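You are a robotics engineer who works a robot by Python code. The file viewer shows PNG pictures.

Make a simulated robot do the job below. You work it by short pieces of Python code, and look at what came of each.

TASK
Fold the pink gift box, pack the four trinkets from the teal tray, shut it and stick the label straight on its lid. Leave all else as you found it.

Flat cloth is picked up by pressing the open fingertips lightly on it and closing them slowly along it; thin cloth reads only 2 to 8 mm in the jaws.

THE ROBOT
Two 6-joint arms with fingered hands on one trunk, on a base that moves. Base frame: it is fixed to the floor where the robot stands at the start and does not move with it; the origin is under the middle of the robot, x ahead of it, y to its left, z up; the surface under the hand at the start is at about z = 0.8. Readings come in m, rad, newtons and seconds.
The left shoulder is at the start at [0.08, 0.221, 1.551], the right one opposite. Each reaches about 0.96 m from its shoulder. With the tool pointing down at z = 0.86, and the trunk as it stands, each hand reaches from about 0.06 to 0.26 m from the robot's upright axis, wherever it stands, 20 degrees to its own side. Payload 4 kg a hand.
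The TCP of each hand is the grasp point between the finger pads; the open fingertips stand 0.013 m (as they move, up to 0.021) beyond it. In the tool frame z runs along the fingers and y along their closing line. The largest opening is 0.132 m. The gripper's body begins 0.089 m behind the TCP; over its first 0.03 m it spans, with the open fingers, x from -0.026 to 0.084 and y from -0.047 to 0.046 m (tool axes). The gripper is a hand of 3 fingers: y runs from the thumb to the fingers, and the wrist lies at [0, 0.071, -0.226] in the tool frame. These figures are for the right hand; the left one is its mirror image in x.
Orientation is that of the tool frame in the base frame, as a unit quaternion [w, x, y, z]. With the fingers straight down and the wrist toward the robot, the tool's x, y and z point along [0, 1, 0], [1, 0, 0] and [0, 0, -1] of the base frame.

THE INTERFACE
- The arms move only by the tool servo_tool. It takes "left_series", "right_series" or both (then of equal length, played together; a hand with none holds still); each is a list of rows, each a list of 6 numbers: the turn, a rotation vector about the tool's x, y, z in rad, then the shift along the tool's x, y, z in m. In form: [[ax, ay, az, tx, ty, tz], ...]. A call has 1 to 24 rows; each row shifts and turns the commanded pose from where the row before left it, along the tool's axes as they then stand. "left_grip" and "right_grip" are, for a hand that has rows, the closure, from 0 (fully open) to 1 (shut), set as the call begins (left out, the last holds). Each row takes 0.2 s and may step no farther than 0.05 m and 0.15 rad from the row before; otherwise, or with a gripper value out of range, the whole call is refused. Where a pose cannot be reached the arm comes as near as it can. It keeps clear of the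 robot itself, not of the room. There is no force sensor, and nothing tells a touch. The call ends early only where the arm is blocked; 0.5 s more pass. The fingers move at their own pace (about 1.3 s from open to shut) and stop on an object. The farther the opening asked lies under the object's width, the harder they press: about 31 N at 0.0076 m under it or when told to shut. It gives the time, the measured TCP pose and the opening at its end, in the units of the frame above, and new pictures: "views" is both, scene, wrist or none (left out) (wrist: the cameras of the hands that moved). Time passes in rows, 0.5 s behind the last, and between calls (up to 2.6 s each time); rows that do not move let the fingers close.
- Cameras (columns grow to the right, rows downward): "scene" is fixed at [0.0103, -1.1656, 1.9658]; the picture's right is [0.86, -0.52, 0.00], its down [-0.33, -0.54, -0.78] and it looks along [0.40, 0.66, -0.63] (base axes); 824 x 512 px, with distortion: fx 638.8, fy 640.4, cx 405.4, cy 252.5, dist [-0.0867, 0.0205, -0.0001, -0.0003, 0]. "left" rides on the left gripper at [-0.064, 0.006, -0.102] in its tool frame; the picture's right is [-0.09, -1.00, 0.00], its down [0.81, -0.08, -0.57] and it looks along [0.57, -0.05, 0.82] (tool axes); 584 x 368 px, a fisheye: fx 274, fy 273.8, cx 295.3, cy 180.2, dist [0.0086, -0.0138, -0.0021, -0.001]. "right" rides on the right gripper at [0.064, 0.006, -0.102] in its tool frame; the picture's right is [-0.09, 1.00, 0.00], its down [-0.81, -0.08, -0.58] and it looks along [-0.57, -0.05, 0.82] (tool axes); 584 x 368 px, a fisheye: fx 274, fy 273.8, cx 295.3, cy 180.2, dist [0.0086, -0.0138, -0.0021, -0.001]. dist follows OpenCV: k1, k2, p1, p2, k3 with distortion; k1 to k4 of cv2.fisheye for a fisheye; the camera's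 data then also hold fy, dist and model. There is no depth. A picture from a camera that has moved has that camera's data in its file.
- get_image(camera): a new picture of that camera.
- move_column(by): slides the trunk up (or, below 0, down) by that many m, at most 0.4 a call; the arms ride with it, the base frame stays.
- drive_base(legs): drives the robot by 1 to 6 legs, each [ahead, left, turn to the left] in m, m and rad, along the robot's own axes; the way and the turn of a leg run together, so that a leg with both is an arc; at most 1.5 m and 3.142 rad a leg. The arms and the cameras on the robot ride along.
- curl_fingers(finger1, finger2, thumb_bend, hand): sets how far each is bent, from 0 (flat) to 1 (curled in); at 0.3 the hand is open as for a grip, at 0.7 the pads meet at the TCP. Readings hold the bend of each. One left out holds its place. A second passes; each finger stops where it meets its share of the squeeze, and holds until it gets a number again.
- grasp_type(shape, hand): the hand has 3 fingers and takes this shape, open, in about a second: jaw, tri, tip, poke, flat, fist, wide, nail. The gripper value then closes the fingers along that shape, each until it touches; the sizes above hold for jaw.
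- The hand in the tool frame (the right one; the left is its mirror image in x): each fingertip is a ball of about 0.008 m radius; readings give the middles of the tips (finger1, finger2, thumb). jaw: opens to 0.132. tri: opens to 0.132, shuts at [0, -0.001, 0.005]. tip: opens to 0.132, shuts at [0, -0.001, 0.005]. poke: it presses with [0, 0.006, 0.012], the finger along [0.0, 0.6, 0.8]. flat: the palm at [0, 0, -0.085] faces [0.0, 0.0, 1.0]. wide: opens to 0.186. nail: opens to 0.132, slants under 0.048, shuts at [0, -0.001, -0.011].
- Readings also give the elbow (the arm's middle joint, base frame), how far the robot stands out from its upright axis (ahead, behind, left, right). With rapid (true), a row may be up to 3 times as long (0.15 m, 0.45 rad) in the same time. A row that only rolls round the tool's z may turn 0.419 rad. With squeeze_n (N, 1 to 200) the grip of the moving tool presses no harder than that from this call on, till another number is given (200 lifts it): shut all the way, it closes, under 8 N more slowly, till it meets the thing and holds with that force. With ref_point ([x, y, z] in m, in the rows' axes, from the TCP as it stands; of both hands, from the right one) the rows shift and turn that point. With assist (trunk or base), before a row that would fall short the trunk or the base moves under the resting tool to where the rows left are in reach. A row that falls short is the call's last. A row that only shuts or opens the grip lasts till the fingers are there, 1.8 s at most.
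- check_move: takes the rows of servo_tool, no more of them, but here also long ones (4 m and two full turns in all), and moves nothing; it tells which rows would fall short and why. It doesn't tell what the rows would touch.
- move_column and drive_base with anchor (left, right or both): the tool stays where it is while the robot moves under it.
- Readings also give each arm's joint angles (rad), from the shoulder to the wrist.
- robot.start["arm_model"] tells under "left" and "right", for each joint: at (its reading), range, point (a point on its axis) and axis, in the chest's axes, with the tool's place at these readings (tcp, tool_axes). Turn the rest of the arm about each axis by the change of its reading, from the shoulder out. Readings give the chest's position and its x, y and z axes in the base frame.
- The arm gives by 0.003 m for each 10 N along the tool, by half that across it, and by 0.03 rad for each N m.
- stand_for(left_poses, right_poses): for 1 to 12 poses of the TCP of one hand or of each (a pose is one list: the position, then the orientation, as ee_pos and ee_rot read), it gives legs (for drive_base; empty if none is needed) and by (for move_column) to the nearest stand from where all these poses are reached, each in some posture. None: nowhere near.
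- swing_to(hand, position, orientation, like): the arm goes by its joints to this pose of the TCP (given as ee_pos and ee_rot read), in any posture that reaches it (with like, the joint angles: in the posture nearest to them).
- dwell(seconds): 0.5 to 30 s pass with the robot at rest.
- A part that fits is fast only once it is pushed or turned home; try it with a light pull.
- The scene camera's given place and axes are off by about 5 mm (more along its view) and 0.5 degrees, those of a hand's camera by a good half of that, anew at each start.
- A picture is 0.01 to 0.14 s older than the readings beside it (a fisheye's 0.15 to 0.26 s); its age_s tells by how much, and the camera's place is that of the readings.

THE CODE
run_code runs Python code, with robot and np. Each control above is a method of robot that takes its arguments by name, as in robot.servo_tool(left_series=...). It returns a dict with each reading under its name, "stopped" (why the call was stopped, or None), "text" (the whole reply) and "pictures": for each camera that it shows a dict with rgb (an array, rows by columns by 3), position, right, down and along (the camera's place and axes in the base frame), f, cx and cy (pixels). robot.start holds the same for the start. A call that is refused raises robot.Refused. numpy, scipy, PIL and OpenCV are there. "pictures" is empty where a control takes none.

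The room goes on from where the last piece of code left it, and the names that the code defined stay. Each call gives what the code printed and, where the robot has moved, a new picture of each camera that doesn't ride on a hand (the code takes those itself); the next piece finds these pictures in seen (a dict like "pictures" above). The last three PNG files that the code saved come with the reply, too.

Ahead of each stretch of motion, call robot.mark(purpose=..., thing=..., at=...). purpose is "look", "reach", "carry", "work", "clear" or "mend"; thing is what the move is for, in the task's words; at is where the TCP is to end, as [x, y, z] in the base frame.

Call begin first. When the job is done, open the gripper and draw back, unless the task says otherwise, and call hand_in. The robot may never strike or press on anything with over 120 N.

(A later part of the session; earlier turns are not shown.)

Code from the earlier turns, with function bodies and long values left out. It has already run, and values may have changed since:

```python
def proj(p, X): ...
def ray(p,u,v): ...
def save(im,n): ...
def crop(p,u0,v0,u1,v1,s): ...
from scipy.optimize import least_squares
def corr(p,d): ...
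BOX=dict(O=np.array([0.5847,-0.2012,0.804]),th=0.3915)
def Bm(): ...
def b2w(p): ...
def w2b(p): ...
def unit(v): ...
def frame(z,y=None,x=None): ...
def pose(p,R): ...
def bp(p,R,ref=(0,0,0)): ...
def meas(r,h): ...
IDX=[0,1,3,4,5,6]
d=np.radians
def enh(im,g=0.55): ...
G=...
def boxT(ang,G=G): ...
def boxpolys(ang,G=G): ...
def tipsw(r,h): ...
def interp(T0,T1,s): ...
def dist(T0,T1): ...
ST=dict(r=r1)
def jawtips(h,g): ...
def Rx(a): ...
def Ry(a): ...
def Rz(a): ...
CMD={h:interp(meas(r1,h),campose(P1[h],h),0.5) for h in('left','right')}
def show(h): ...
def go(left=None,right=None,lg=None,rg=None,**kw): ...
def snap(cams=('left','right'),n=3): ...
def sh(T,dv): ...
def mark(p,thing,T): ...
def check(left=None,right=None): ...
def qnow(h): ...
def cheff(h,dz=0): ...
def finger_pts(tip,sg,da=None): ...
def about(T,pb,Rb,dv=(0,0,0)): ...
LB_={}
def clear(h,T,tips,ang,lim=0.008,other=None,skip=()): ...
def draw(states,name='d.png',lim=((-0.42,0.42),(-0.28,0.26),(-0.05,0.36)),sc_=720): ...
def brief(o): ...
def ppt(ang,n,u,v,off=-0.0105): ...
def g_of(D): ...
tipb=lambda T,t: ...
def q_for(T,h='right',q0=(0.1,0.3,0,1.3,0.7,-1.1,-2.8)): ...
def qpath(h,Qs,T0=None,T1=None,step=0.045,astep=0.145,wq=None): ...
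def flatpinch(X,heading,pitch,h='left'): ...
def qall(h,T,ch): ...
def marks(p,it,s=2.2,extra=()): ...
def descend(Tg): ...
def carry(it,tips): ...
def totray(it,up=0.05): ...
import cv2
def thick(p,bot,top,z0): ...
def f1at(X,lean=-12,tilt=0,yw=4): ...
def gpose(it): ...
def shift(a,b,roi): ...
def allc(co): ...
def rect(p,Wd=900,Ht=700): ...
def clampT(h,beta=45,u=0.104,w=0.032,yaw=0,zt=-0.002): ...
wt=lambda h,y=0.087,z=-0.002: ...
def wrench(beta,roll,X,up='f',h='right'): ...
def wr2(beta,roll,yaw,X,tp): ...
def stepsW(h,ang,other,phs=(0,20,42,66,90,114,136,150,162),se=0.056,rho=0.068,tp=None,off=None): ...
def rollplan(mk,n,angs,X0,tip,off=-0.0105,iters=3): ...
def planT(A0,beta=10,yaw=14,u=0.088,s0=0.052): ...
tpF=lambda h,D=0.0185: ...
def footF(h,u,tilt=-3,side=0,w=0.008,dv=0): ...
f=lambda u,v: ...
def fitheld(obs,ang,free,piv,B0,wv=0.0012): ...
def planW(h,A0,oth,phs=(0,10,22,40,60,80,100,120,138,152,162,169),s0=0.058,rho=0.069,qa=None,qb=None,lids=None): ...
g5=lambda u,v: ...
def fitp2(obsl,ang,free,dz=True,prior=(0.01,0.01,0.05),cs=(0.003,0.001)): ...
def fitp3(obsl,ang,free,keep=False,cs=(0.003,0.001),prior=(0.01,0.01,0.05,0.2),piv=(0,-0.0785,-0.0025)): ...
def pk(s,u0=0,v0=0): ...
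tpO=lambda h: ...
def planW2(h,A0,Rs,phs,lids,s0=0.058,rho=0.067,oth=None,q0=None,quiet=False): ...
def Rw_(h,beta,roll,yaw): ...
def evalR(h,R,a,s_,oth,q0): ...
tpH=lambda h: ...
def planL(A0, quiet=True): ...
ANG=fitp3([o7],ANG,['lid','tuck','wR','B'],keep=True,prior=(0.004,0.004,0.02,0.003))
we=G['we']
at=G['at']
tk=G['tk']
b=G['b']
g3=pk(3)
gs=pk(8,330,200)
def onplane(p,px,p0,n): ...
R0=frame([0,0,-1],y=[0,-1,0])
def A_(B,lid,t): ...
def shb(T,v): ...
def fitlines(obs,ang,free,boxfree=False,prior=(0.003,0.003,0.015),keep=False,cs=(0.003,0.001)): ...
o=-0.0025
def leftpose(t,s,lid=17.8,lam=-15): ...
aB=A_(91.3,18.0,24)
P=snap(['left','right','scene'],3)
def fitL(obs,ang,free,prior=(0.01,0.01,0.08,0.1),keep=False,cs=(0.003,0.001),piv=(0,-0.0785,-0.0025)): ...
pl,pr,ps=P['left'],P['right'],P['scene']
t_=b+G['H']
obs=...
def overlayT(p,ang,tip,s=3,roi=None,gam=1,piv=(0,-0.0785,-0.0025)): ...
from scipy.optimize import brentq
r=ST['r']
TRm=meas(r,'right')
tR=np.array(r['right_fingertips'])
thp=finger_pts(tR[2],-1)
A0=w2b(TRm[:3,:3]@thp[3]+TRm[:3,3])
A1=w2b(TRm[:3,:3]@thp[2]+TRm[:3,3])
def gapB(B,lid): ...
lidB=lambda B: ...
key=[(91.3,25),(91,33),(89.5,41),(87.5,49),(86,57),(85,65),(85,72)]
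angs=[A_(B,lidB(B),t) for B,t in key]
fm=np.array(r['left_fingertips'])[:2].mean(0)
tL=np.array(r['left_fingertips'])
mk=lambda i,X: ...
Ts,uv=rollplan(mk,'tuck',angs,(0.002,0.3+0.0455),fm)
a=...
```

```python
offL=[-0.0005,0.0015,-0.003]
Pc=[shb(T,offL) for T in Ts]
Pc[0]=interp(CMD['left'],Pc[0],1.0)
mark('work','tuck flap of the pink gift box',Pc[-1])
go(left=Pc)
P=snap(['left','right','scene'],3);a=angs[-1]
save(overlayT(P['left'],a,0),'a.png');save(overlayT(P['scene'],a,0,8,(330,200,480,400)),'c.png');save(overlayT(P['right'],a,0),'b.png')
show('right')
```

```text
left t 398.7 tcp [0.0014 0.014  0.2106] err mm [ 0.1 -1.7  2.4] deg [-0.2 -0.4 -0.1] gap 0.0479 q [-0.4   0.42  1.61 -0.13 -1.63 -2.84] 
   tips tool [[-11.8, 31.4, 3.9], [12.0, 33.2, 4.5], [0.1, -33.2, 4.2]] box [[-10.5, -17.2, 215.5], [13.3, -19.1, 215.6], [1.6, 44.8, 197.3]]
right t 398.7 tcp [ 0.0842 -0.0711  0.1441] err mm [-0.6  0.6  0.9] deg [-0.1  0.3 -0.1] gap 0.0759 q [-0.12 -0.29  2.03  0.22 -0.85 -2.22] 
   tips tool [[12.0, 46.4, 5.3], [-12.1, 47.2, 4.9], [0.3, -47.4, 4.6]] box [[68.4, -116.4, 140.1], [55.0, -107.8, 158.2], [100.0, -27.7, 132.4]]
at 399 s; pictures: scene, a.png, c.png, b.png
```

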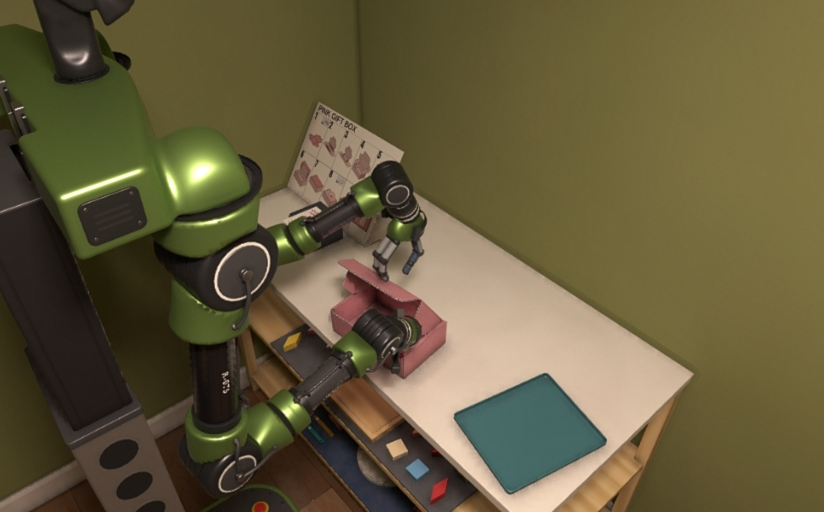

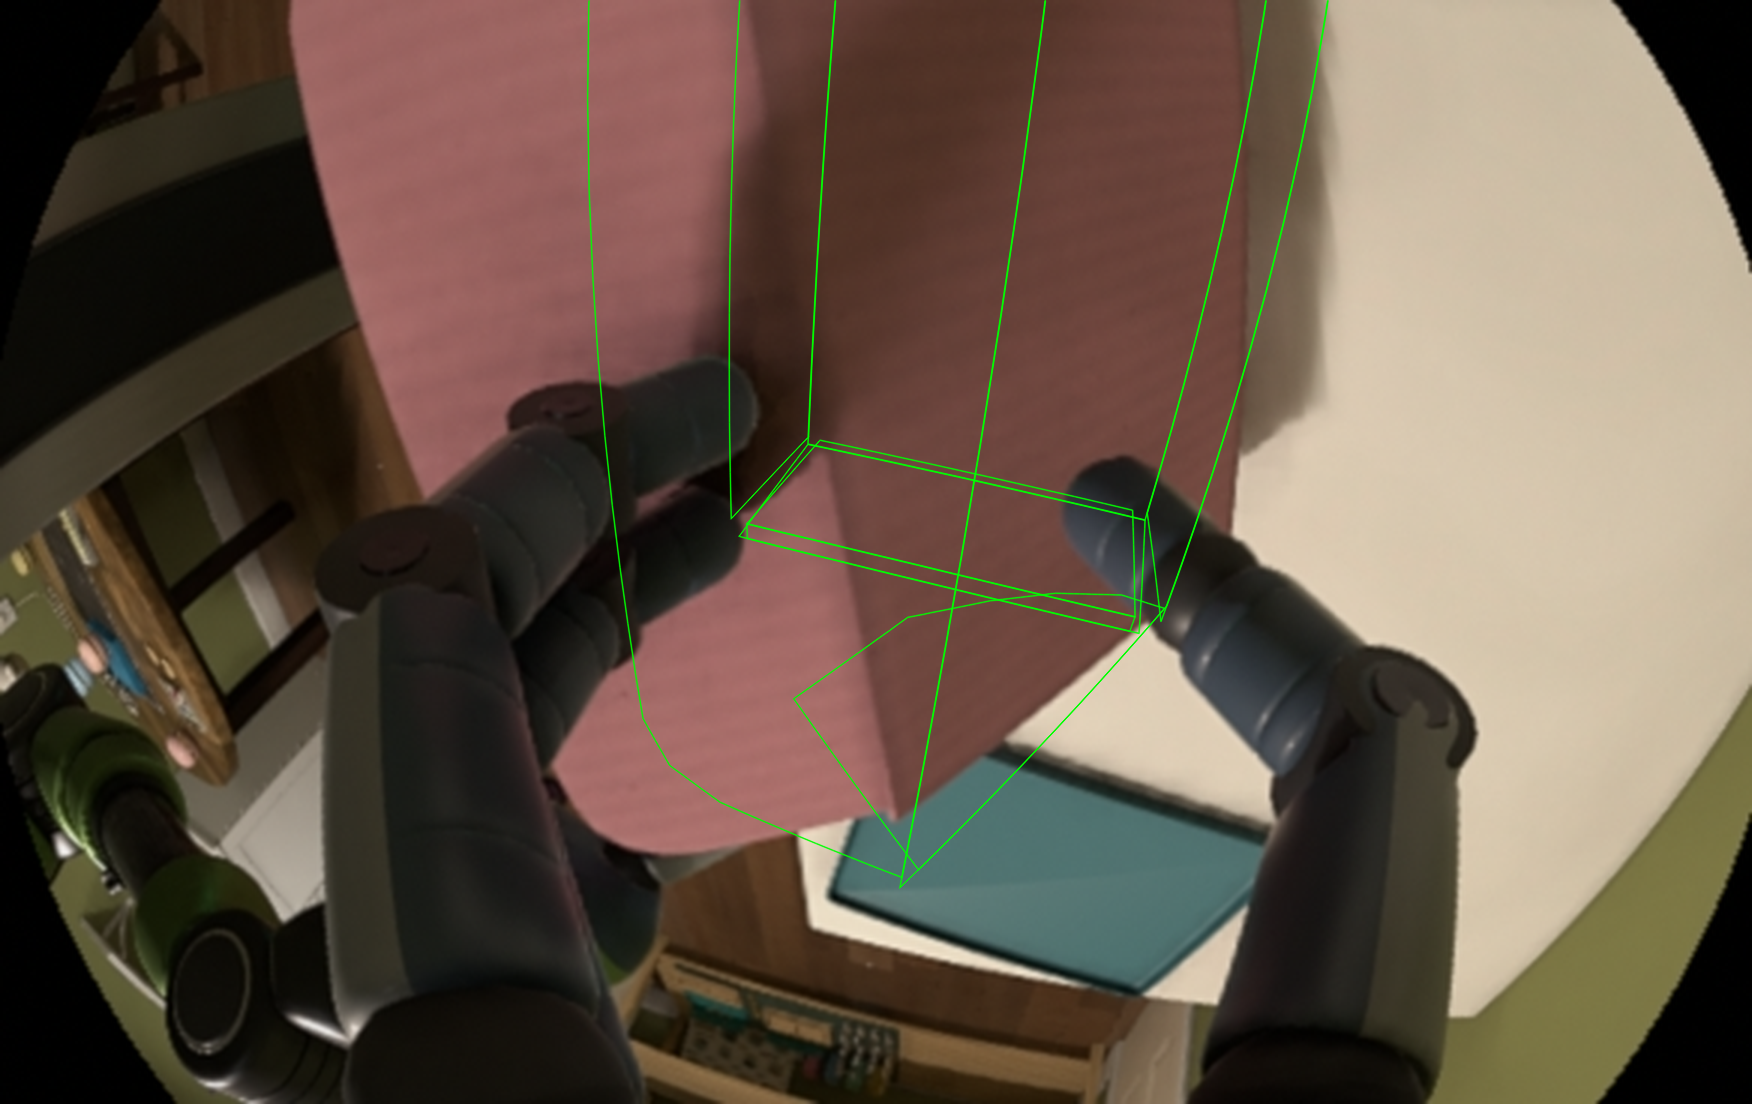

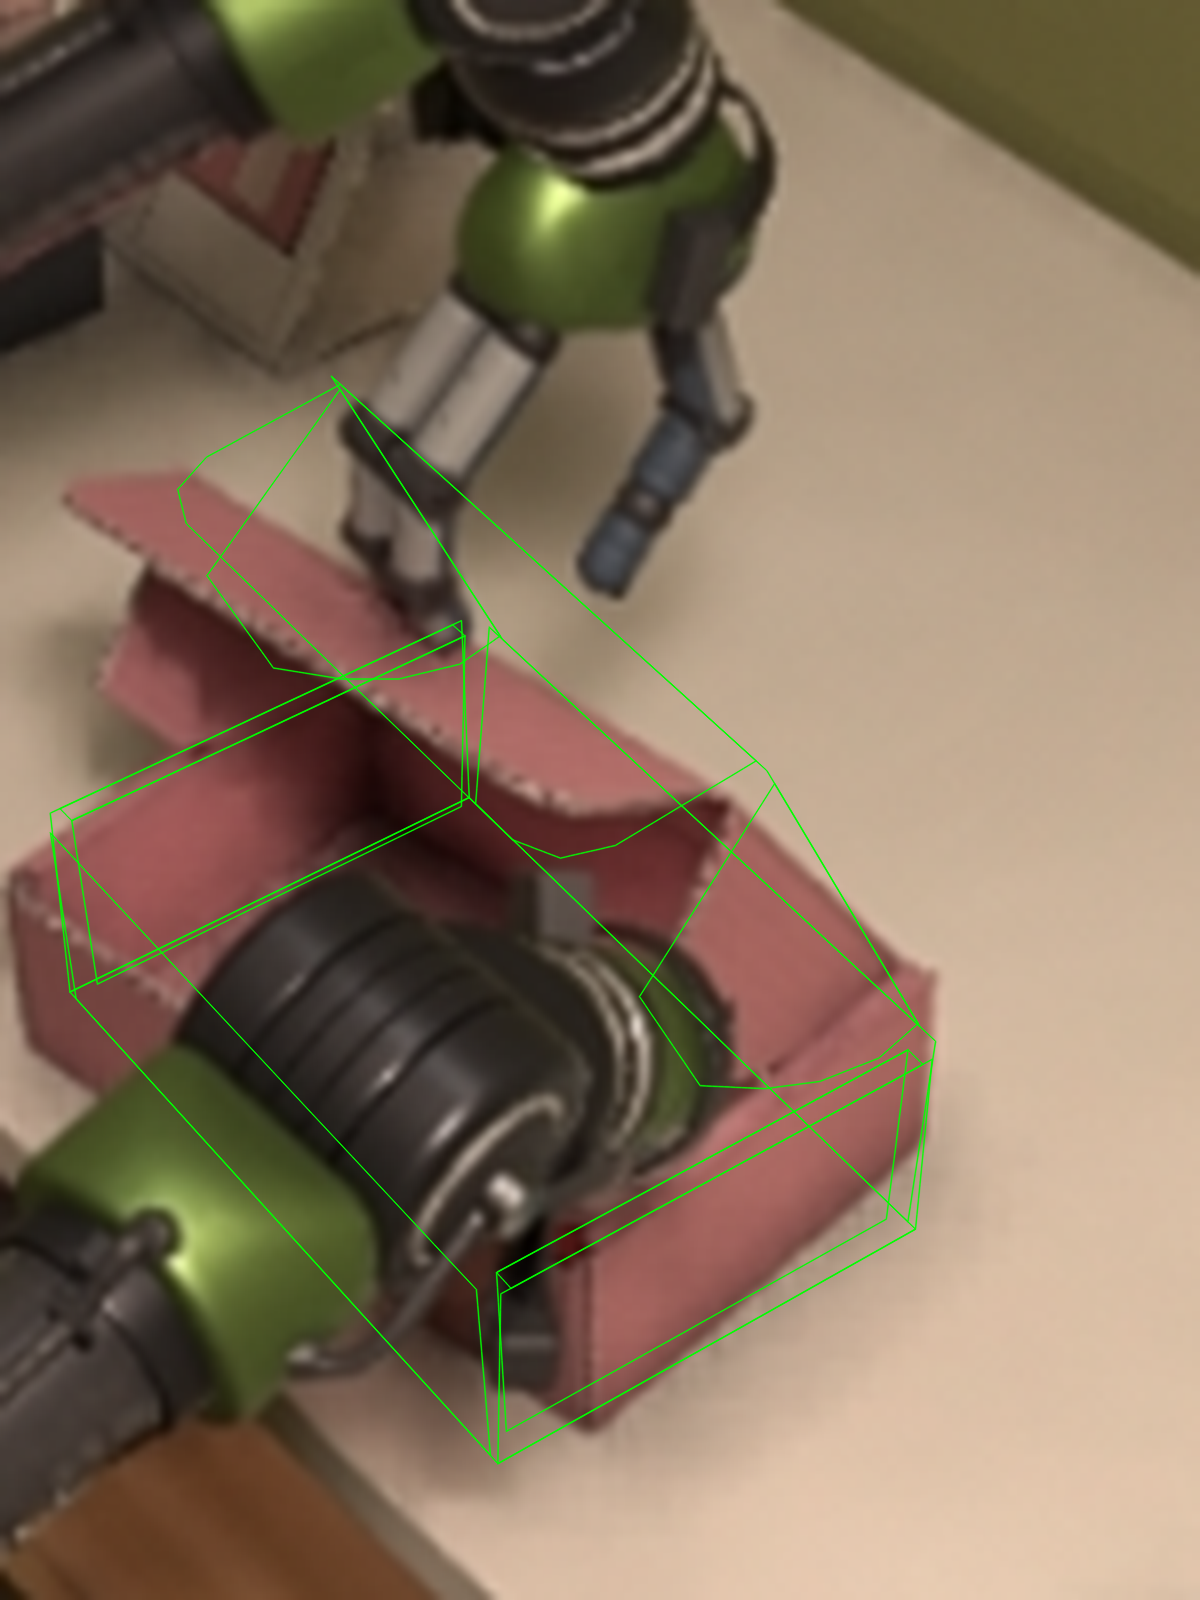

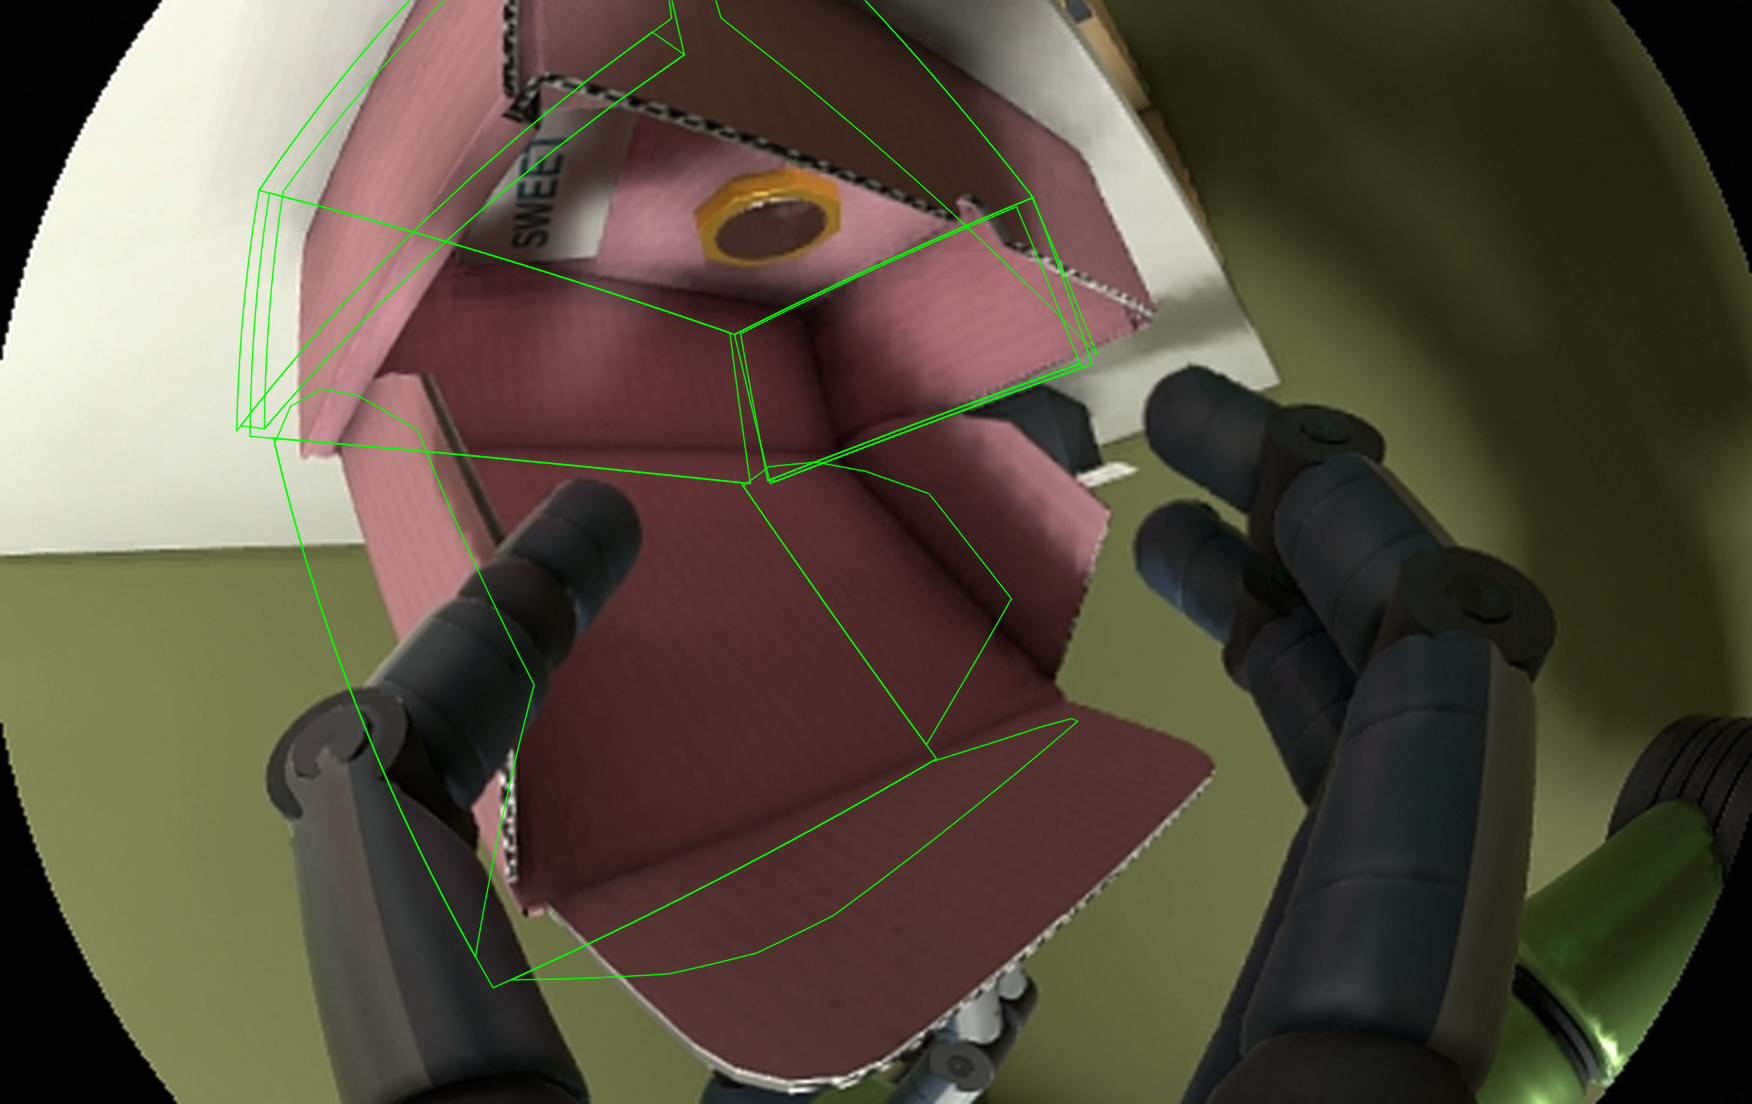

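```python
pl,pr,ps=P['left'],P['right'],P['scene']
obs=[(pr,'lid',(-.107,.30),None,g3(1064,699)),(pr,'wL',(-we,.2695),None,g3(1109,513)),(pr,'wL',(-we,.2165),None,g3(1010,423)),(pr,'lid',(.107,.30,-.001),None,g3(528,914)),(pr,'wR',(we,.2165,-.001),None,g3(425,376)),(pr,'lid',(-.107,.1515),None,g3(838,450)),(pr,'base',(-.1125,b,0),None,g3(802,308)),(pr,'F',(-G['ae'],-t_,-.001),None,g3(1155,311)),(pr,'F',(G['ae'],-t_,-.001),None,g3(538,80)),(pr,'base',(-.118,-b-.0025,-.0025),None,g3(1087,160)),(pr,'base',(.1205,b,-.0025),None,g3(304,240)),(pr,'oR',(G['s1'],b,o),None,g3(302,455)),(pr,'tuck',(-.1,tk,-.001),(.1,tk,-.001),g3(1150,832)),(pr,'tuck',(-.1,tk,-.001),(.1,tk,-.001),g3(900,1045)),
(pl,'lid',(.107,.30,o),None,g3(897,822)),(pl,'tuck',(-.1,tk,o),(.1,tk,o),g3(300,100)),(pl,'tuck',(-.1,tk,o),(.1,tk,o),g3(420,490)),(pl,'lid',(-.1,.3,o),(.1,.3,o),g3(752,40)),(pl,'lid',(-.1,.3,o),(.1,.3,o),g3(835,500)),(pl,'lid',(.107,.16,o),(.107,.3,o),g3(1100,655)),(pl,'tuck',(at,.3,o),(at,.35,o),g3(780,838)),(pl,'lid',(-.1,.1515,o),(.1,.1515,o),g3(1243,100)),
(ps,'lid',(.107,.30,o),None,gs(733,800)),(ps,'wL',(-we,.2695,-.001),None,gs(102,685)),(ps,'base',(.1205,-b-.001,-.0025),None,gs(595,1432)),(ps,'base',(.1205,b+.001,-.0025),None,gs(918,1152)),(ps,'base',(-.118,-b-.0025,-.0025),None,gs(30,1052))]
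BOX['th']+=np.radians(12)
a=fitL(obs,A_(91,32,30),['B','lid','tuck','wR','wL','F'],keep=True,prior=(0.02,0.02,0.2,0.05))
save(overlayT(pr,a,fitL.tip),'b.png');save(overlayT(ps,a,fitL.tip,8,(320,200,470,400)),'c.png');save(overlayT(pl,a,fitL.tip),'a.png')
```

```text
O [ 0.5667 -0.1974  0.8059] moved [-8.5  1.5  0. ] th 17.25 tip -0.4 {'B': 94.1, 'lid': 29.1, 'tuck': 30.6, 'wR': 87.3, 'wL': 92.6, 'F': 86.2} res [ 0.9  0.2  0.5  0.3  0.   0.7  1.4  1.5  4.5  4.   1.7  3.7  0.3 -0.2  0.7 -0.1 -0.2  0.  -0.   1.2 -0.6 -1.5  2.3  0.7  1.2  1.5  1.5]
left tuck [[-0.0057, 0.015, -0.0123], [0.017, 0.0217, -0.0091], [0.0204, -0.0445, -0.0218]]
left lid [[-0.0057, 0.0192, -0.003], [0.017, 0.0233, 0.0032], [0.0204, -0.0272, -0.0414]]
right wR [[0.0661, 0.3179, 0.065], [0.0461, 0.3269, 0.0751], [0.0062, 0.2686, 0.0109]]
at 399 s; pictures: b.png, c.png, a.png
```

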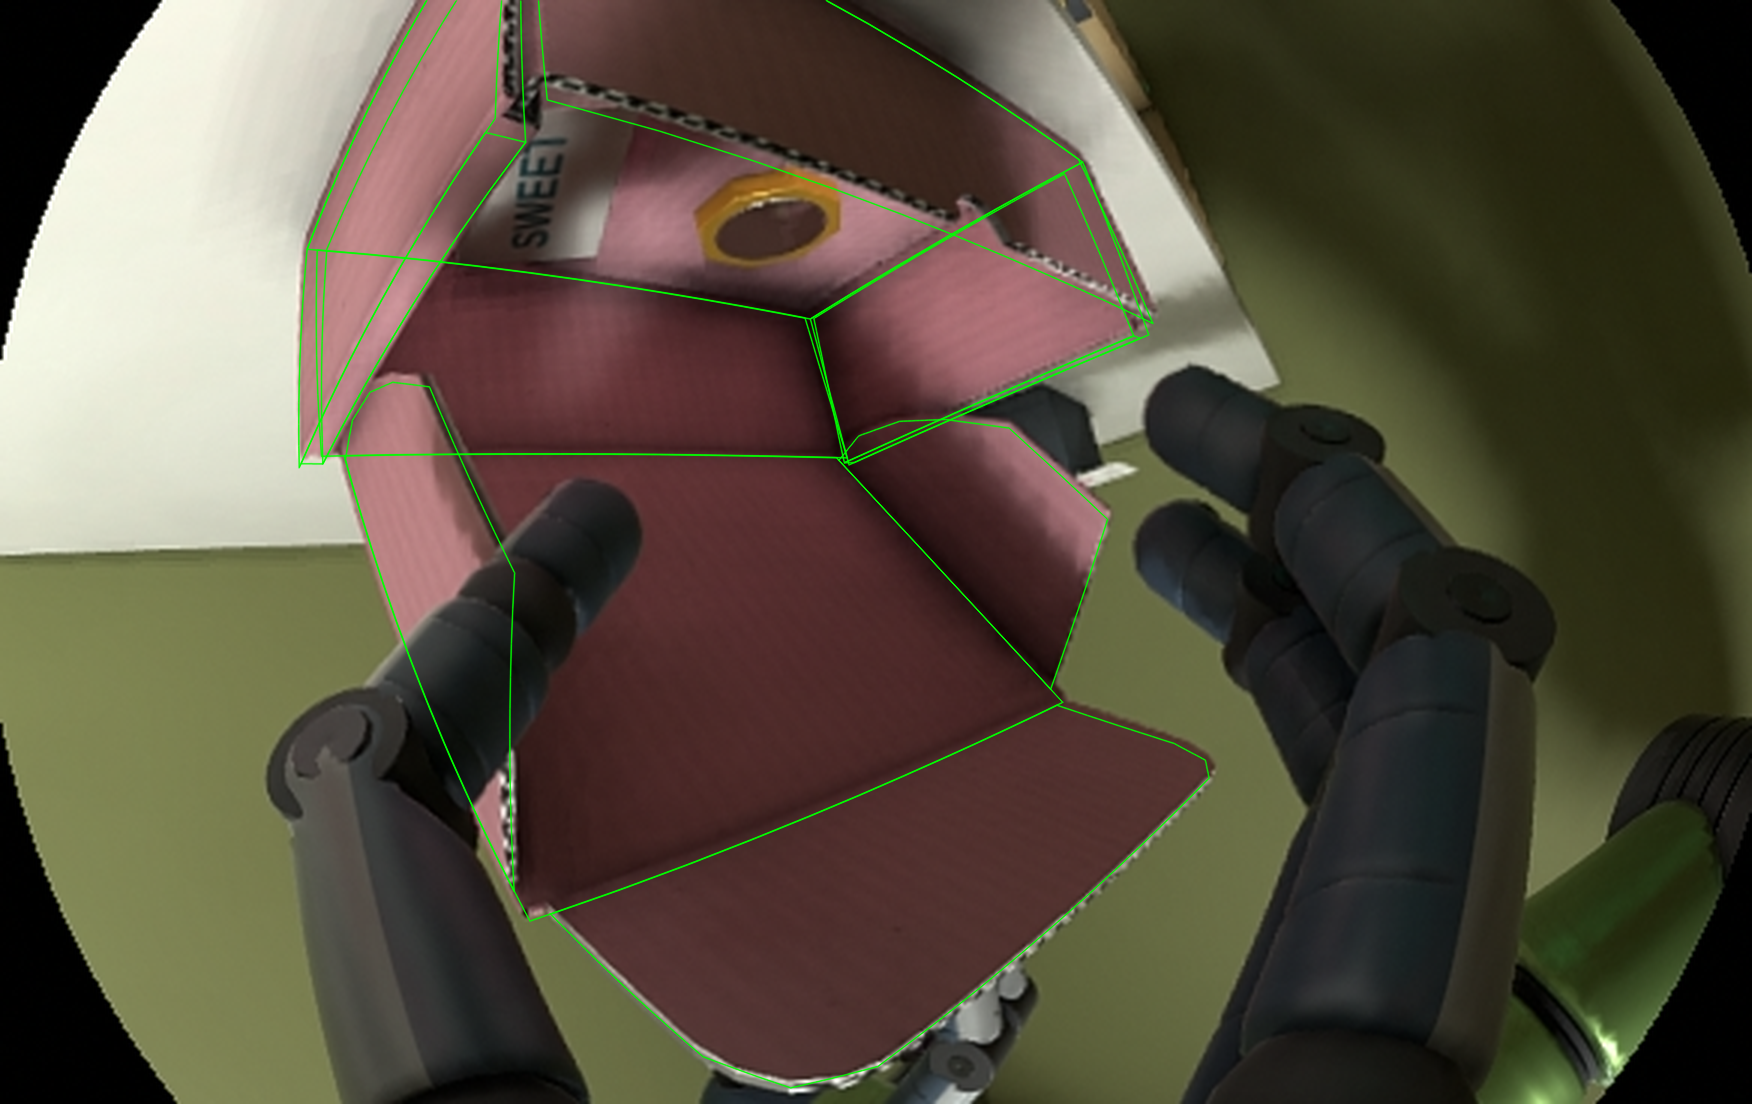

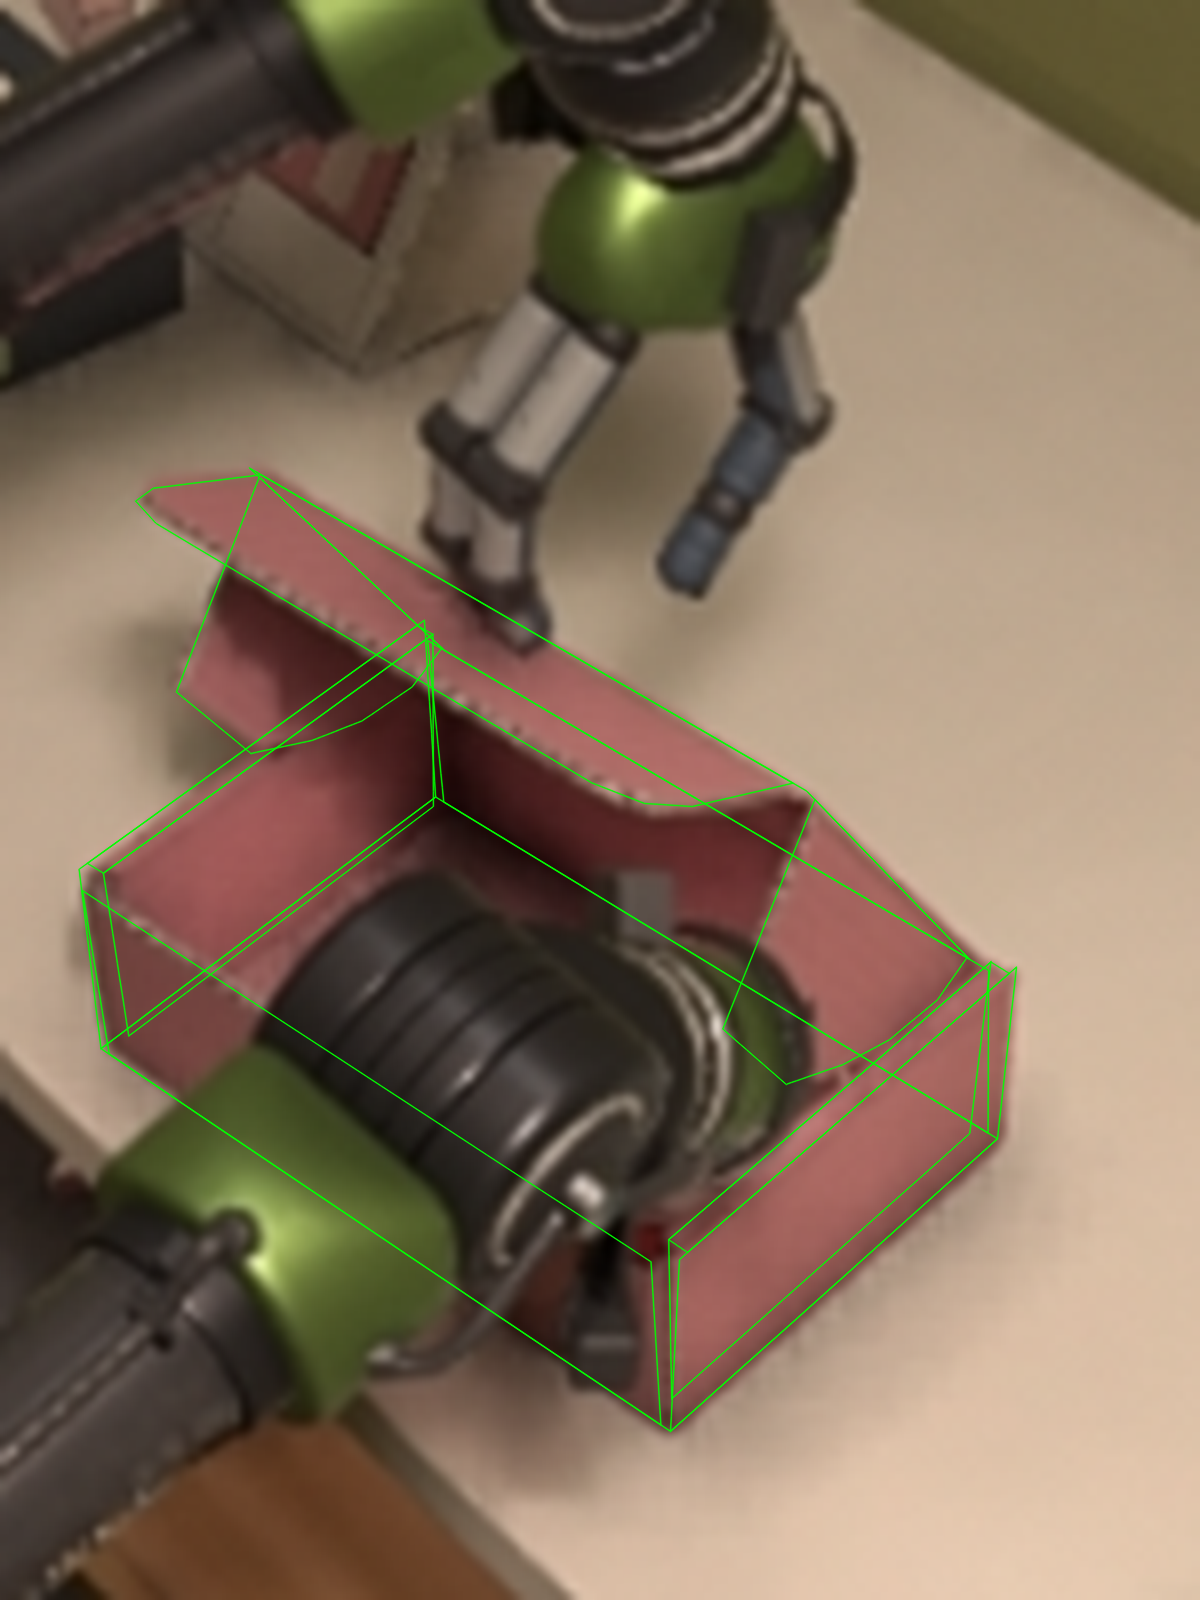

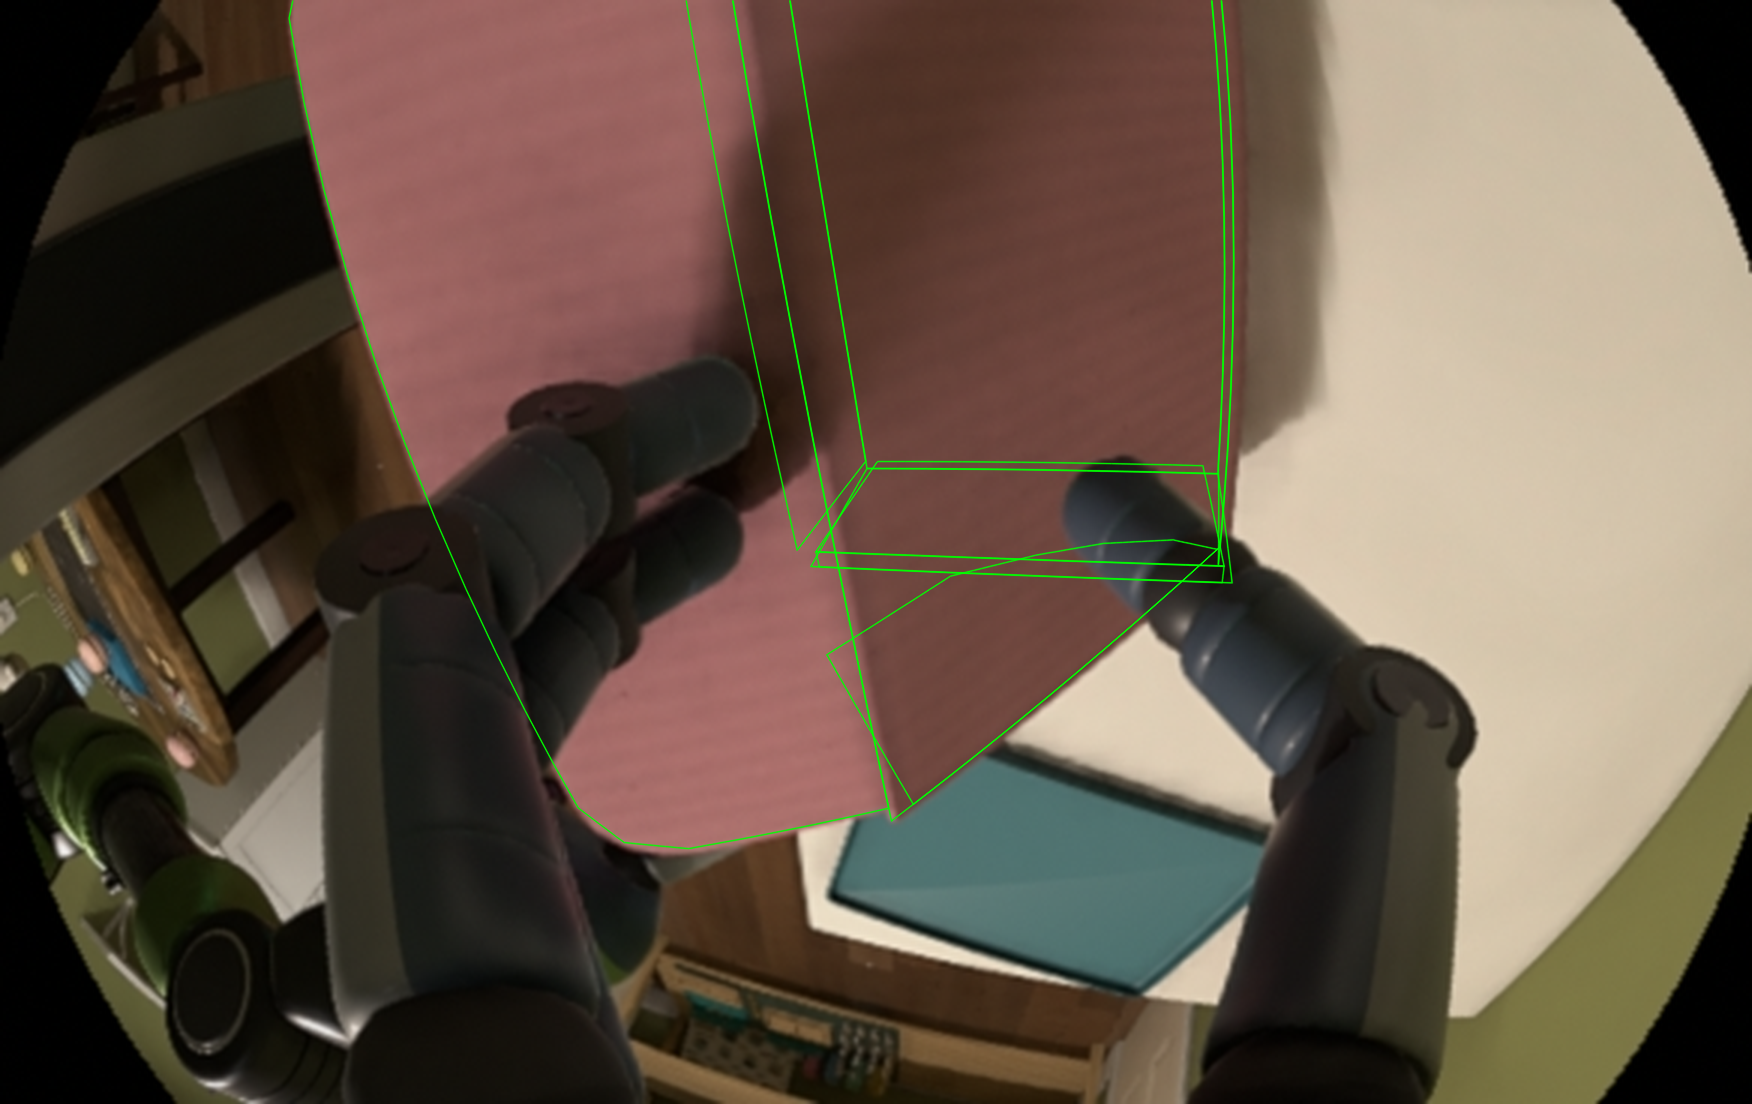

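```python
ANG.update(B=93,lid=30.2,tuck=30.6,wR=87,wL=92,F=86.5)
r=ST['r'];qR=np.array(qnow('right'))[IDX];qL=np.array(qnow('left'))[IDX]
th0=BOX['th']
for thd in(17.25,8):
    BOX['th']=np.radians(thd);q=qL;print('yaw',thd)
    for ph,t,lam in((20,90,-20),(35,108,-1),(50,108,14),(64,108,28),(72,108,36)):
        T=bp(ppt(A_(90,ph,t),'tuck',-0.01,.34),Rx(lam)@R0,fm);q,e=q_for(T,'left',q);print('  left',ph,q.round(2),'%.0e'%e)
BOX['th']=th0
def pinchR(a,u,s,eta,gam,flip=False):
    M=boxT(a)[1]['tuck'];U,D_,N=M[:3,0],M[:3,1],-M[:3,2]
    z=-(np.cos(d(eta))*D_+np.sin(d(eta))*U);R=Rx(gam)@frame(z,y=(N if flip else -N))
    return bp((M@np.r_[u,.3+s,-.00125,1])[:3],R,[0,0,0.005])
ch=cheff('right')
for flip in(False,True):
  for eta in(0,20,40,60):
    print('flip',flip,'eta',eta)
    for a,gam in((A_(93,30,30),0),(A_(91,22,60),0),(A_(90,20,90),-15)):
        T=pinchR(a,0.06,0.05,eta,gam,flip);print('    ',round(np.degrees(dist(T,CMD['right'])[1])),w2b(T[:3,:3]@[0,.071,-.226]+T[:3,3]).round(2),qall('right',T,ch))
```

```text
yaw 17.25
  left 20 [-0.35  0.43  1.58 -0.17 -1.7  -2.67] 3e-10
  left 35 [-0.47  0.18  1.83 -0.38 -1.44 -2.57] 2e-11
  left 50 [-0.6  -0.02  1.91 -0.64 -1.19 -2.36] 4e-12
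  left 64 [-0.72 -0.14  1.85 -1.01 -1.01 -2.01] 1e-10
  left 72 [-0.79 -0.18  1.76 -1.27 -0.98 -1.75] 2e-14
yaw 8
  left 20 [-0.36  0.44  1.57 -0.12 -1.68 -2.81] 5e-12
  left 35 [-0.44  0.17  1.85 -0.27 -1.39 -2.73] 2e-11
  left 50 [-0.54 -0.05  1.95 -0.49 -1.08 -2.55] 3e-12
  left 64 [-0.64 -0.2   1.91 -0.87 -0.81 -2.18] 7e-10
  left 72 [-0.7  -0.25  1.83 -1.2  -0.73 -1.85] 5e-12
flip False eta 0
     82 [ 0.06 -0.29  0.26] [[-0.65, -0.39, 1.98, -2.0, -0.52, -1.2], [-0.65, -0.39, 1.98, 1.14, 0.52, 1.94], [2.49, -1.47, 1.98, 0.61, -2.24, 0.3]]
     95 [ 0.06 -0.27  0.18] [[-0.61, -0.29, 1.65, 0.48, 0.9, 2.58], [-0.61, -0.29, 1.65, -2.66, -0.9, -0.57], [2.53, -1.27, 1.65, 0.63, -2.48, 0.27]]
     104 [ 0.06 -0.24  0.11] [[-0.57, -0.16, 1.32, 0.3, 1.26, 2.75], [-0.57, -0.16, 1.32, -2.84, -1.26, -0.39], [2.57, -1.09, 1.32, 0.54, -2.56, 0.17]]
flip False eta 20
     79 [ 0.14 -0.28  0.26] [[-0.3, -0.42, 1.99, -0.49, 0.29, -2.47], [-0.3, -0.42, 1.99, 2.65, -0.29, 0.67]]
     94 [ 0.14 -0.26  0.17] [[-0.29, -0.32, 1.66, -0.22, 0.83, -2.83], [-0.29, -0.32, 1.66, 2.92, -0.83, 0.31], [2.85, -1.26, 1.66, -0.29, -2.55, -0.08]]
     105 [ 0.14 -0.23  0.11] [[-0.28, -0.18, 1.34, -0.2, 1.22, -2.92], [-0.28, -0.18, 1.34, 2.95, -1.22, 0.22], [2.86, -1.09, 1.34, 2.79, 2.59, 2.99]]
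flip False eta 40
     79 [ 0.21 -0.24  0.24] [[-0.02, -0.32, 1.86, -1.07, 0.77, -1.65], [-0.02, -0.32, 1.86, 2.07, -0.77, 1.49]]
     97 [ 0.21 -0.22  0.17] [[-0.03, -0.21, 1.56, -0.7, 1.11, -2.17], [-0.03, -0.21, 1.56, 2.44, -1.11, 0.97]]
     108 [ 0.21 -0.19  0.11] [[-0.04, -0.08, 1.25, -0.59, 1.41, -2.42], [-0.04, -0.08, 1.25, 2.55, -1.41, 0.72], [3.1, -1.11, 1.25, -0.99, -2.42, -0.23]]
flip False eta 60
     84 [ 0.26 -0.19  0.21] [[0.12, -0.13, 1.62, 2.06, -1.17, 1.73], [0.12, -0.13, 1.62, -1.08, 1.17, -1.42]]
     102 [ 0.26 -0.15  0.16] [[0.09, -0.01, 1.34, -0.87, 1.45, -1.84], [0.09, -0.01, 1.34, 2.28, -1.45, 1.3]]
     113 [ 0.26 -0.13  0.12] [[0.07, 0.12, 1.05, -0.81, 1.69, -2.11], [0.07, 0.12, 1.05, 2.33, -1.69, 1.03]]
flip True eta 0
     121 [ 0.06 -0.23  0.39] [[-0.54, -0.19, 2.19, -0.14, -1.63, 0.34]]
     118 [ 0.06 -0.25  0.32] [[-0.58, -0.3, 2.07, -0.31, -1.08, 0.46]]
     117 [ 0.06 -0.26  0.25] [[-0.59, -0.31, 1.88, -0.53, -0.73, 0.67], [-0.59, -0.31, 1.88, 2.61, 0.72, -2.47]]
flip True eta 20
     113 [ 0.14 -0.21  0.38] [[-0.27, -0.21, 2.2, 0.23, -1.59, -0.13]]
     107 [ 0.14 -0.24  0.32] [[-0.28, -0.32, 2.08, 0.23, -1.03, -0.26]]
     104 [ 0.14 -0.24  0.25] [[-0.28, -0.33, 1.9, 0.29, -0.64, -0.39]]
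flip True eta 40
     107 [ 0.21 -0.18  0.37] [[-0.04, -0.12, 2.06, 0.55, -1.71, -0.55]]
     97 [ 0.21 -0.2   0.31] [[-0.04, -0.21, 1.97, 0.62, -1.28, -0.83], [-0.04, -0.21, 1.97, -2.52, 1.28, 2.32]]
     92 [ 0.21 -0.2   0.25] [[-0.03, -0.22, 1.82, 0.76, -0.98, -1.09], [-0.03, -0.22, 1.82, -2.38, 0.98, 2.05]]
flip True eta 60
     103 [ 0.26 -0.12  0.34] [[0.07, 0.03, 1.82, 0.77, -1.88, -0.87]]
     90 [ 0.26 -0.14  0.3 ] [[0.08, -0.02, 1.77, 0.8, -1.56, -1.17], [0.08, -0.02, 1.77, -2.34, 1.56, 1.97]]
     83 [ 0.26 -0.14  0.26] [[0.08, -0.04, 1.65, 0.89, -1.34, -1.42], [0.08, -0.04, 1.65, -2.26, 1.34, 1.72]]
at 399 s; pictures: none, as the robot has not moved
```

```python
chL=cheff('left');print(LB_)
for thd in(17.25,6):
    BOX['th']=np.radians(thd)
    for off in(-40,-25,-10,0):
        T=flatpinch(b2w([0.022,-0.045,0.105]),thd,17);T=about(T,T[:3,3],np.array([0,0,1.]),0) if False else T
        Rl=Rz(thd)@Ry(17)@Rz(off)@frame([1,0,0],y=[0,0,1]);T=pose(b2w([0.022,-0.045,0.105]),Rl)
        print(thd,off,qall('left',T,chL))
BOX['th']=th0
for off in(-40,-25,-10,0):
    T=pose(np.array([0.522,0.259,0.879]),Rz(6.3+off)@frame([1,0,0],y=[0,0,1]));print('pick',off,qall('left',T,chL))
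```

```text
{'lab_BR': array([0.6276, 0.2346, 0.8786]), 'lab_BL': array([0.6188, 0.3125, 0.8791]), 'lab_FR': array([0.5144, 0.2207, 0.8794]), 'lab_FL': array([0.5067, 0.2949, 0.8812]), 'top_BR': array([0.6543, 0.2173, 0.8771]), 'top_BL': array([0.6421, 0.3334, 0.8768]), 'top_FR': array([0.5491, 0.2073, 0.8758]), 'top_FL': array([0.5364, 0.3206, 0.8774]), 'lip_R': array([0.5414, 0.2108, 0.8822]), 'lip_L': array([0.5286, 0.3103, 0.8784]), 'bot_BR': array([0.6551, 0.2185, 0.8058]), 'bot_FR': array([0.5501, 0.2062, 0.8052])}
17.25 -40 [[-0.38, -0.28, 1.79, 0.3, -0.9, -0.18]]
17.25 -25 [[-0.59, -0.27, 1.8, -0.11, -0.93, 0.41]]
17.25 -10 [[-0.76, -0.19, 1.75, -0.39, -1.12, 0.87], [-0.76, -0.19, 1.75, 2.75, 1.12, -2.27]]
17.25 0 [[-0.84, -0.11, 1.68, -0.5, -1.27, 1.08], [-0.84, -0.11, 1.68, 2.64, 1.27, -2.06]]
6 -40 [[-0.23, -0.25, 1.77, 0.5, -1.04, -0.57]]
6 -25 [[-0.43, -0.3, 1.83, 0.15, -0.93, -0.03]]
6 -10 [[-0.64, -0.26, 1.82, -0.23, -1.01, 0.53]]
6 0 [[-0.75, -0.21, 1.77, -0.4, -1.14, 0.81]]
pick -40 []
pick -25 [[0.92, 0.34, 0.82, 0.96, -1.18, -1.78], [0.92, 0.34, 0.82, -2.19, 1.18, 1.36]]
pick -10 [[0.88, 0.15, 1.1, 0.94, -0.99, -1.52], [0.88, 0.15, 1.1, -2.2, 0.99, 1.62]]
pick 0 [[0.82, 0.05, 1.22, 0.9, -0.83, -1.33], [0.82, 0.05, 1.22, -2.24, 0.83, 1.81]]
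at 399 s; pictures: none, as the robot has not moved
```

```python
DR=0.052;gR=g_of(DR);tRo=jawtips('right',gR)
TLm=meas(r,'left');tL=np.array(r['left_fingertips'])
uP,sP,etaP=0.062,0.05,25
TG=pinchR(ANG,uP,sP,etaP,8,True);TGp=sh(TG,[0,0,-0.04]) if True else None
qG=q_for(TG,'right',[-0.2,-0.2,2.2,0.3,-1.5,-0.2])[0];qGp=q_for(TGp,'right',qG)[0];print(qR.round(2),qGp.round(2),qG.round(2))
Tm=interp(CMD['right'],TGp,0.45);Tm[:3,3]=b2w([0.088,-0.118,0.192]);qm=q_for(Tm,'right',(qR+qGp)/2)[0];print(qm.round(2))
PRa=qpath('right',[qR,qm,qGp],T1=TGp);q=qR
for i,T in enumerate(PRa):
    q,e=q_for(T,'right',q);print(i,w2b(T[:3,3]).round(3),q.round(2),brief(clear('right',T,tRo,ANG,0.025,other=('left',TLm,tL))))
print(brief(clear('right',TG,tRo,ANG,0.03,other=('left',TLm,tL))))
check(right=PRa)
```

```text
[-0.12 -0.29  2.03  0.22 -0.85 -2.22] [-0.2  -0.3   2.06  0.33 -1.26 -0.36] [-0.2  -0.28  2.16  0.32 -1.38 -0.32]
[-0.03 -0.4   2.19  0.24 -1.15 -1.46]
0 [ 0.08  -0.103  0.153] [-0.09 -0.32  2.07  0.22 -0.91 -2.1 ] clear
1 [ 0.082 -0.112  0.163] [-0.06 -0.35  2.12  0.22 -0.98 -1.98] clear
2 [ 0.084 -0.118  0.172] [-0.05 -0.37  2.15  0.23 -1.03 -1.85] clear
3 [ 0.085 -0.122  0.181] [-0.04 -0.39  2.17  0.23 -1.08 -1.72] clear
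4 [ 0.087 -0.121  0.188] [-0.03 -0.4   2.19  0.23 -1.12 -1.58] clear
5 [ 0.088 -0.117  0.193] [-0.03 -0.4   2.19  0.24 -1.15 -1.44] clear
6 [ 0.089 -0.111  0.196] [-0.03 -0.4   2.19  0.25 -1.17 -1.3 ] clear
7 [ 0.089 -0.104  0.199] [-0.04 -0.39  2.19  0.25 -1.2  -1.15] tuck:f2_tip=17@None
8 [ 0.087 -0.096  0.2  ] [-0.06 -0.38  2.17  0.27 -1.22 -1.  ] tuck:f2_tip=8@None
9 [ 0.084 -0.088  0.199] [-0.09 -0.37  2.16  0.28 -1.24 -0.85] tuck:f2_tip=-2@None
10 [ 0.08  -0.078  0.196] [-0.12 -0.35  2.13  0.3  -1.25 -0.69] tuck:f2_2=-7@None
11 [ 0.073 -0.068  0.191] [-0.16 -0.33  2.1   0.31 -1.26 -0.53] tuck:f2_2=-8@None
12 [ 0.064 -0.057  0.183] [-0.2  -0.3   2.06  0.33 -1.26 -0.36] lid:f2_tip=24@None tuck:f1_1=-8@None hand:f1_tip=23@None
tuck:th_tip=17@None hand:f1_tip=18@None
every row is in reach
right fingertips at the last pose, as now bent (base frame): [[0.542, -0.258, 1.034], [0.558, -0.276, 1.031], [0.521, -0.276, 0.944]]
at 399 s; pictures: scene
```

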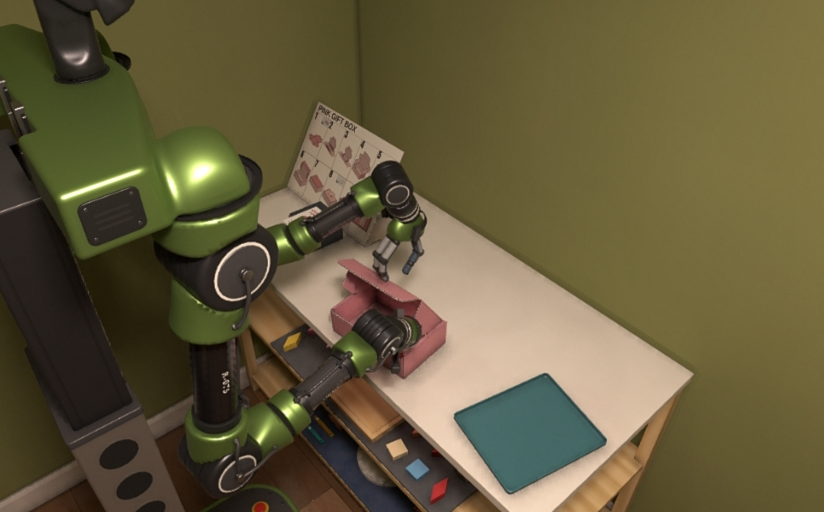

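```python
def sht(T,v): T=T.copy();T[:3,3]+=T[:3,:3]@np.array(v,float);return T
TGp=sht(TG,[0,0,-0.036]);qGp=q_for(TGp,'right',qG)[0]
Tm=interp(CMD['right'],TGp,0.45);Tm[:3,3]=b2w([0.082,-0.113,0.192]);qm=q_for(Tm,'right',(qR+qGp)/2)[0];print(qm.round(2),qGp.round(2))
PRa=qpath('right',[qR,qm,qGp],T1=TGp);q=qR
for i,T in enumerate(PRa):
    q,e=q_for(T,'right',q);print(i,w2b(T[:3,3]).round(3),q.round(2),brief(clear('right',T,tRo,ANG,0.025,other=('left',TLm,tL))))
check(right=PRa)
draw([(ANG,[('left',TLm,tL),('right',TG,tRo)])],lim=((-0.2,0.32),(-0.34,0.2),(-0.05,0.5)),sc_=1100)
```

```text
[-0.05 -0.39  2.19  0.22 -1.14 -1.43] [-0.14 -0.36  2.26  0.35 -1.41 -0.37]
0 [ 0.076 -0.101  0.151] [-0.1  -0.32  2.06  0.22 -0.91 -2.09] clear
1 [ 0.077 -0.108  0.159] [-0.08 -0.34  2.09  0.22 -0.96 -1.96] clear
2 [ 0.078 -0.113  0.167] [-0.07 -0.36  2.12  0.22 -1.01 -1.83] clear
3 [ 0.079 -0.116  0.176] [-0.06 -0.38  2.15  0.22 -1.06 -1.7 ] clear
4 [ 0.08  -0.116  0.185] [-0.06 -0.38  2.17  0.22 -1.1  -1.56] clear
5 [ 0.082 -0.112  0.193] [-0.05 -0.39  2.19  0.22 -1.15 -1.41] clear
6 [ 0.084 -0.108  0.202] [-0.06 -0.39  2.2   0.22 -1.19 -1.27] tuck:f2_tip=23@None
7 [ 0.085 -0.104  0.21 ] [-0.06 -0.39  2.22  0.24 -1.23 -1.12] tuck:f2_tip=18@None
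8 [ 0.085 -0.1    0.217] [-0.07 -0.38  2.23  0.25 -1.27 -0.98] tuck:f2_tip=16@None
9 [ 0.084 -0.096  0.224] [-0.09 -0.38  2.24  0.27 -1.31 -0.83] tuck:f2_tip=16@None
10 [ 0.083 -0.093  0.229] [-0.1  -0.38  2.25  0.3  -1.34 -0.68] tuck:f2_tip=18@None
11 [ 0.081 -0.09   0.232] [-0.12 -0.37  2.25  0.32 -1.37 -0.53] tuck:f2_tip=19@None
12 [ 0.079 -0.088  0.233] [-0.14 -0.36  2.26  0.35 -1.41 -0.37] tuck:f2_tip=19@None
every row is in reach
right fingertips at the last pose, as now bent (base frame): [[0.516, -0.282, 1.084], [0.532, -0.3, 1.081], [0.496, -0.3, 0.994]]
at 399 s; pictures: scene, d.png
```

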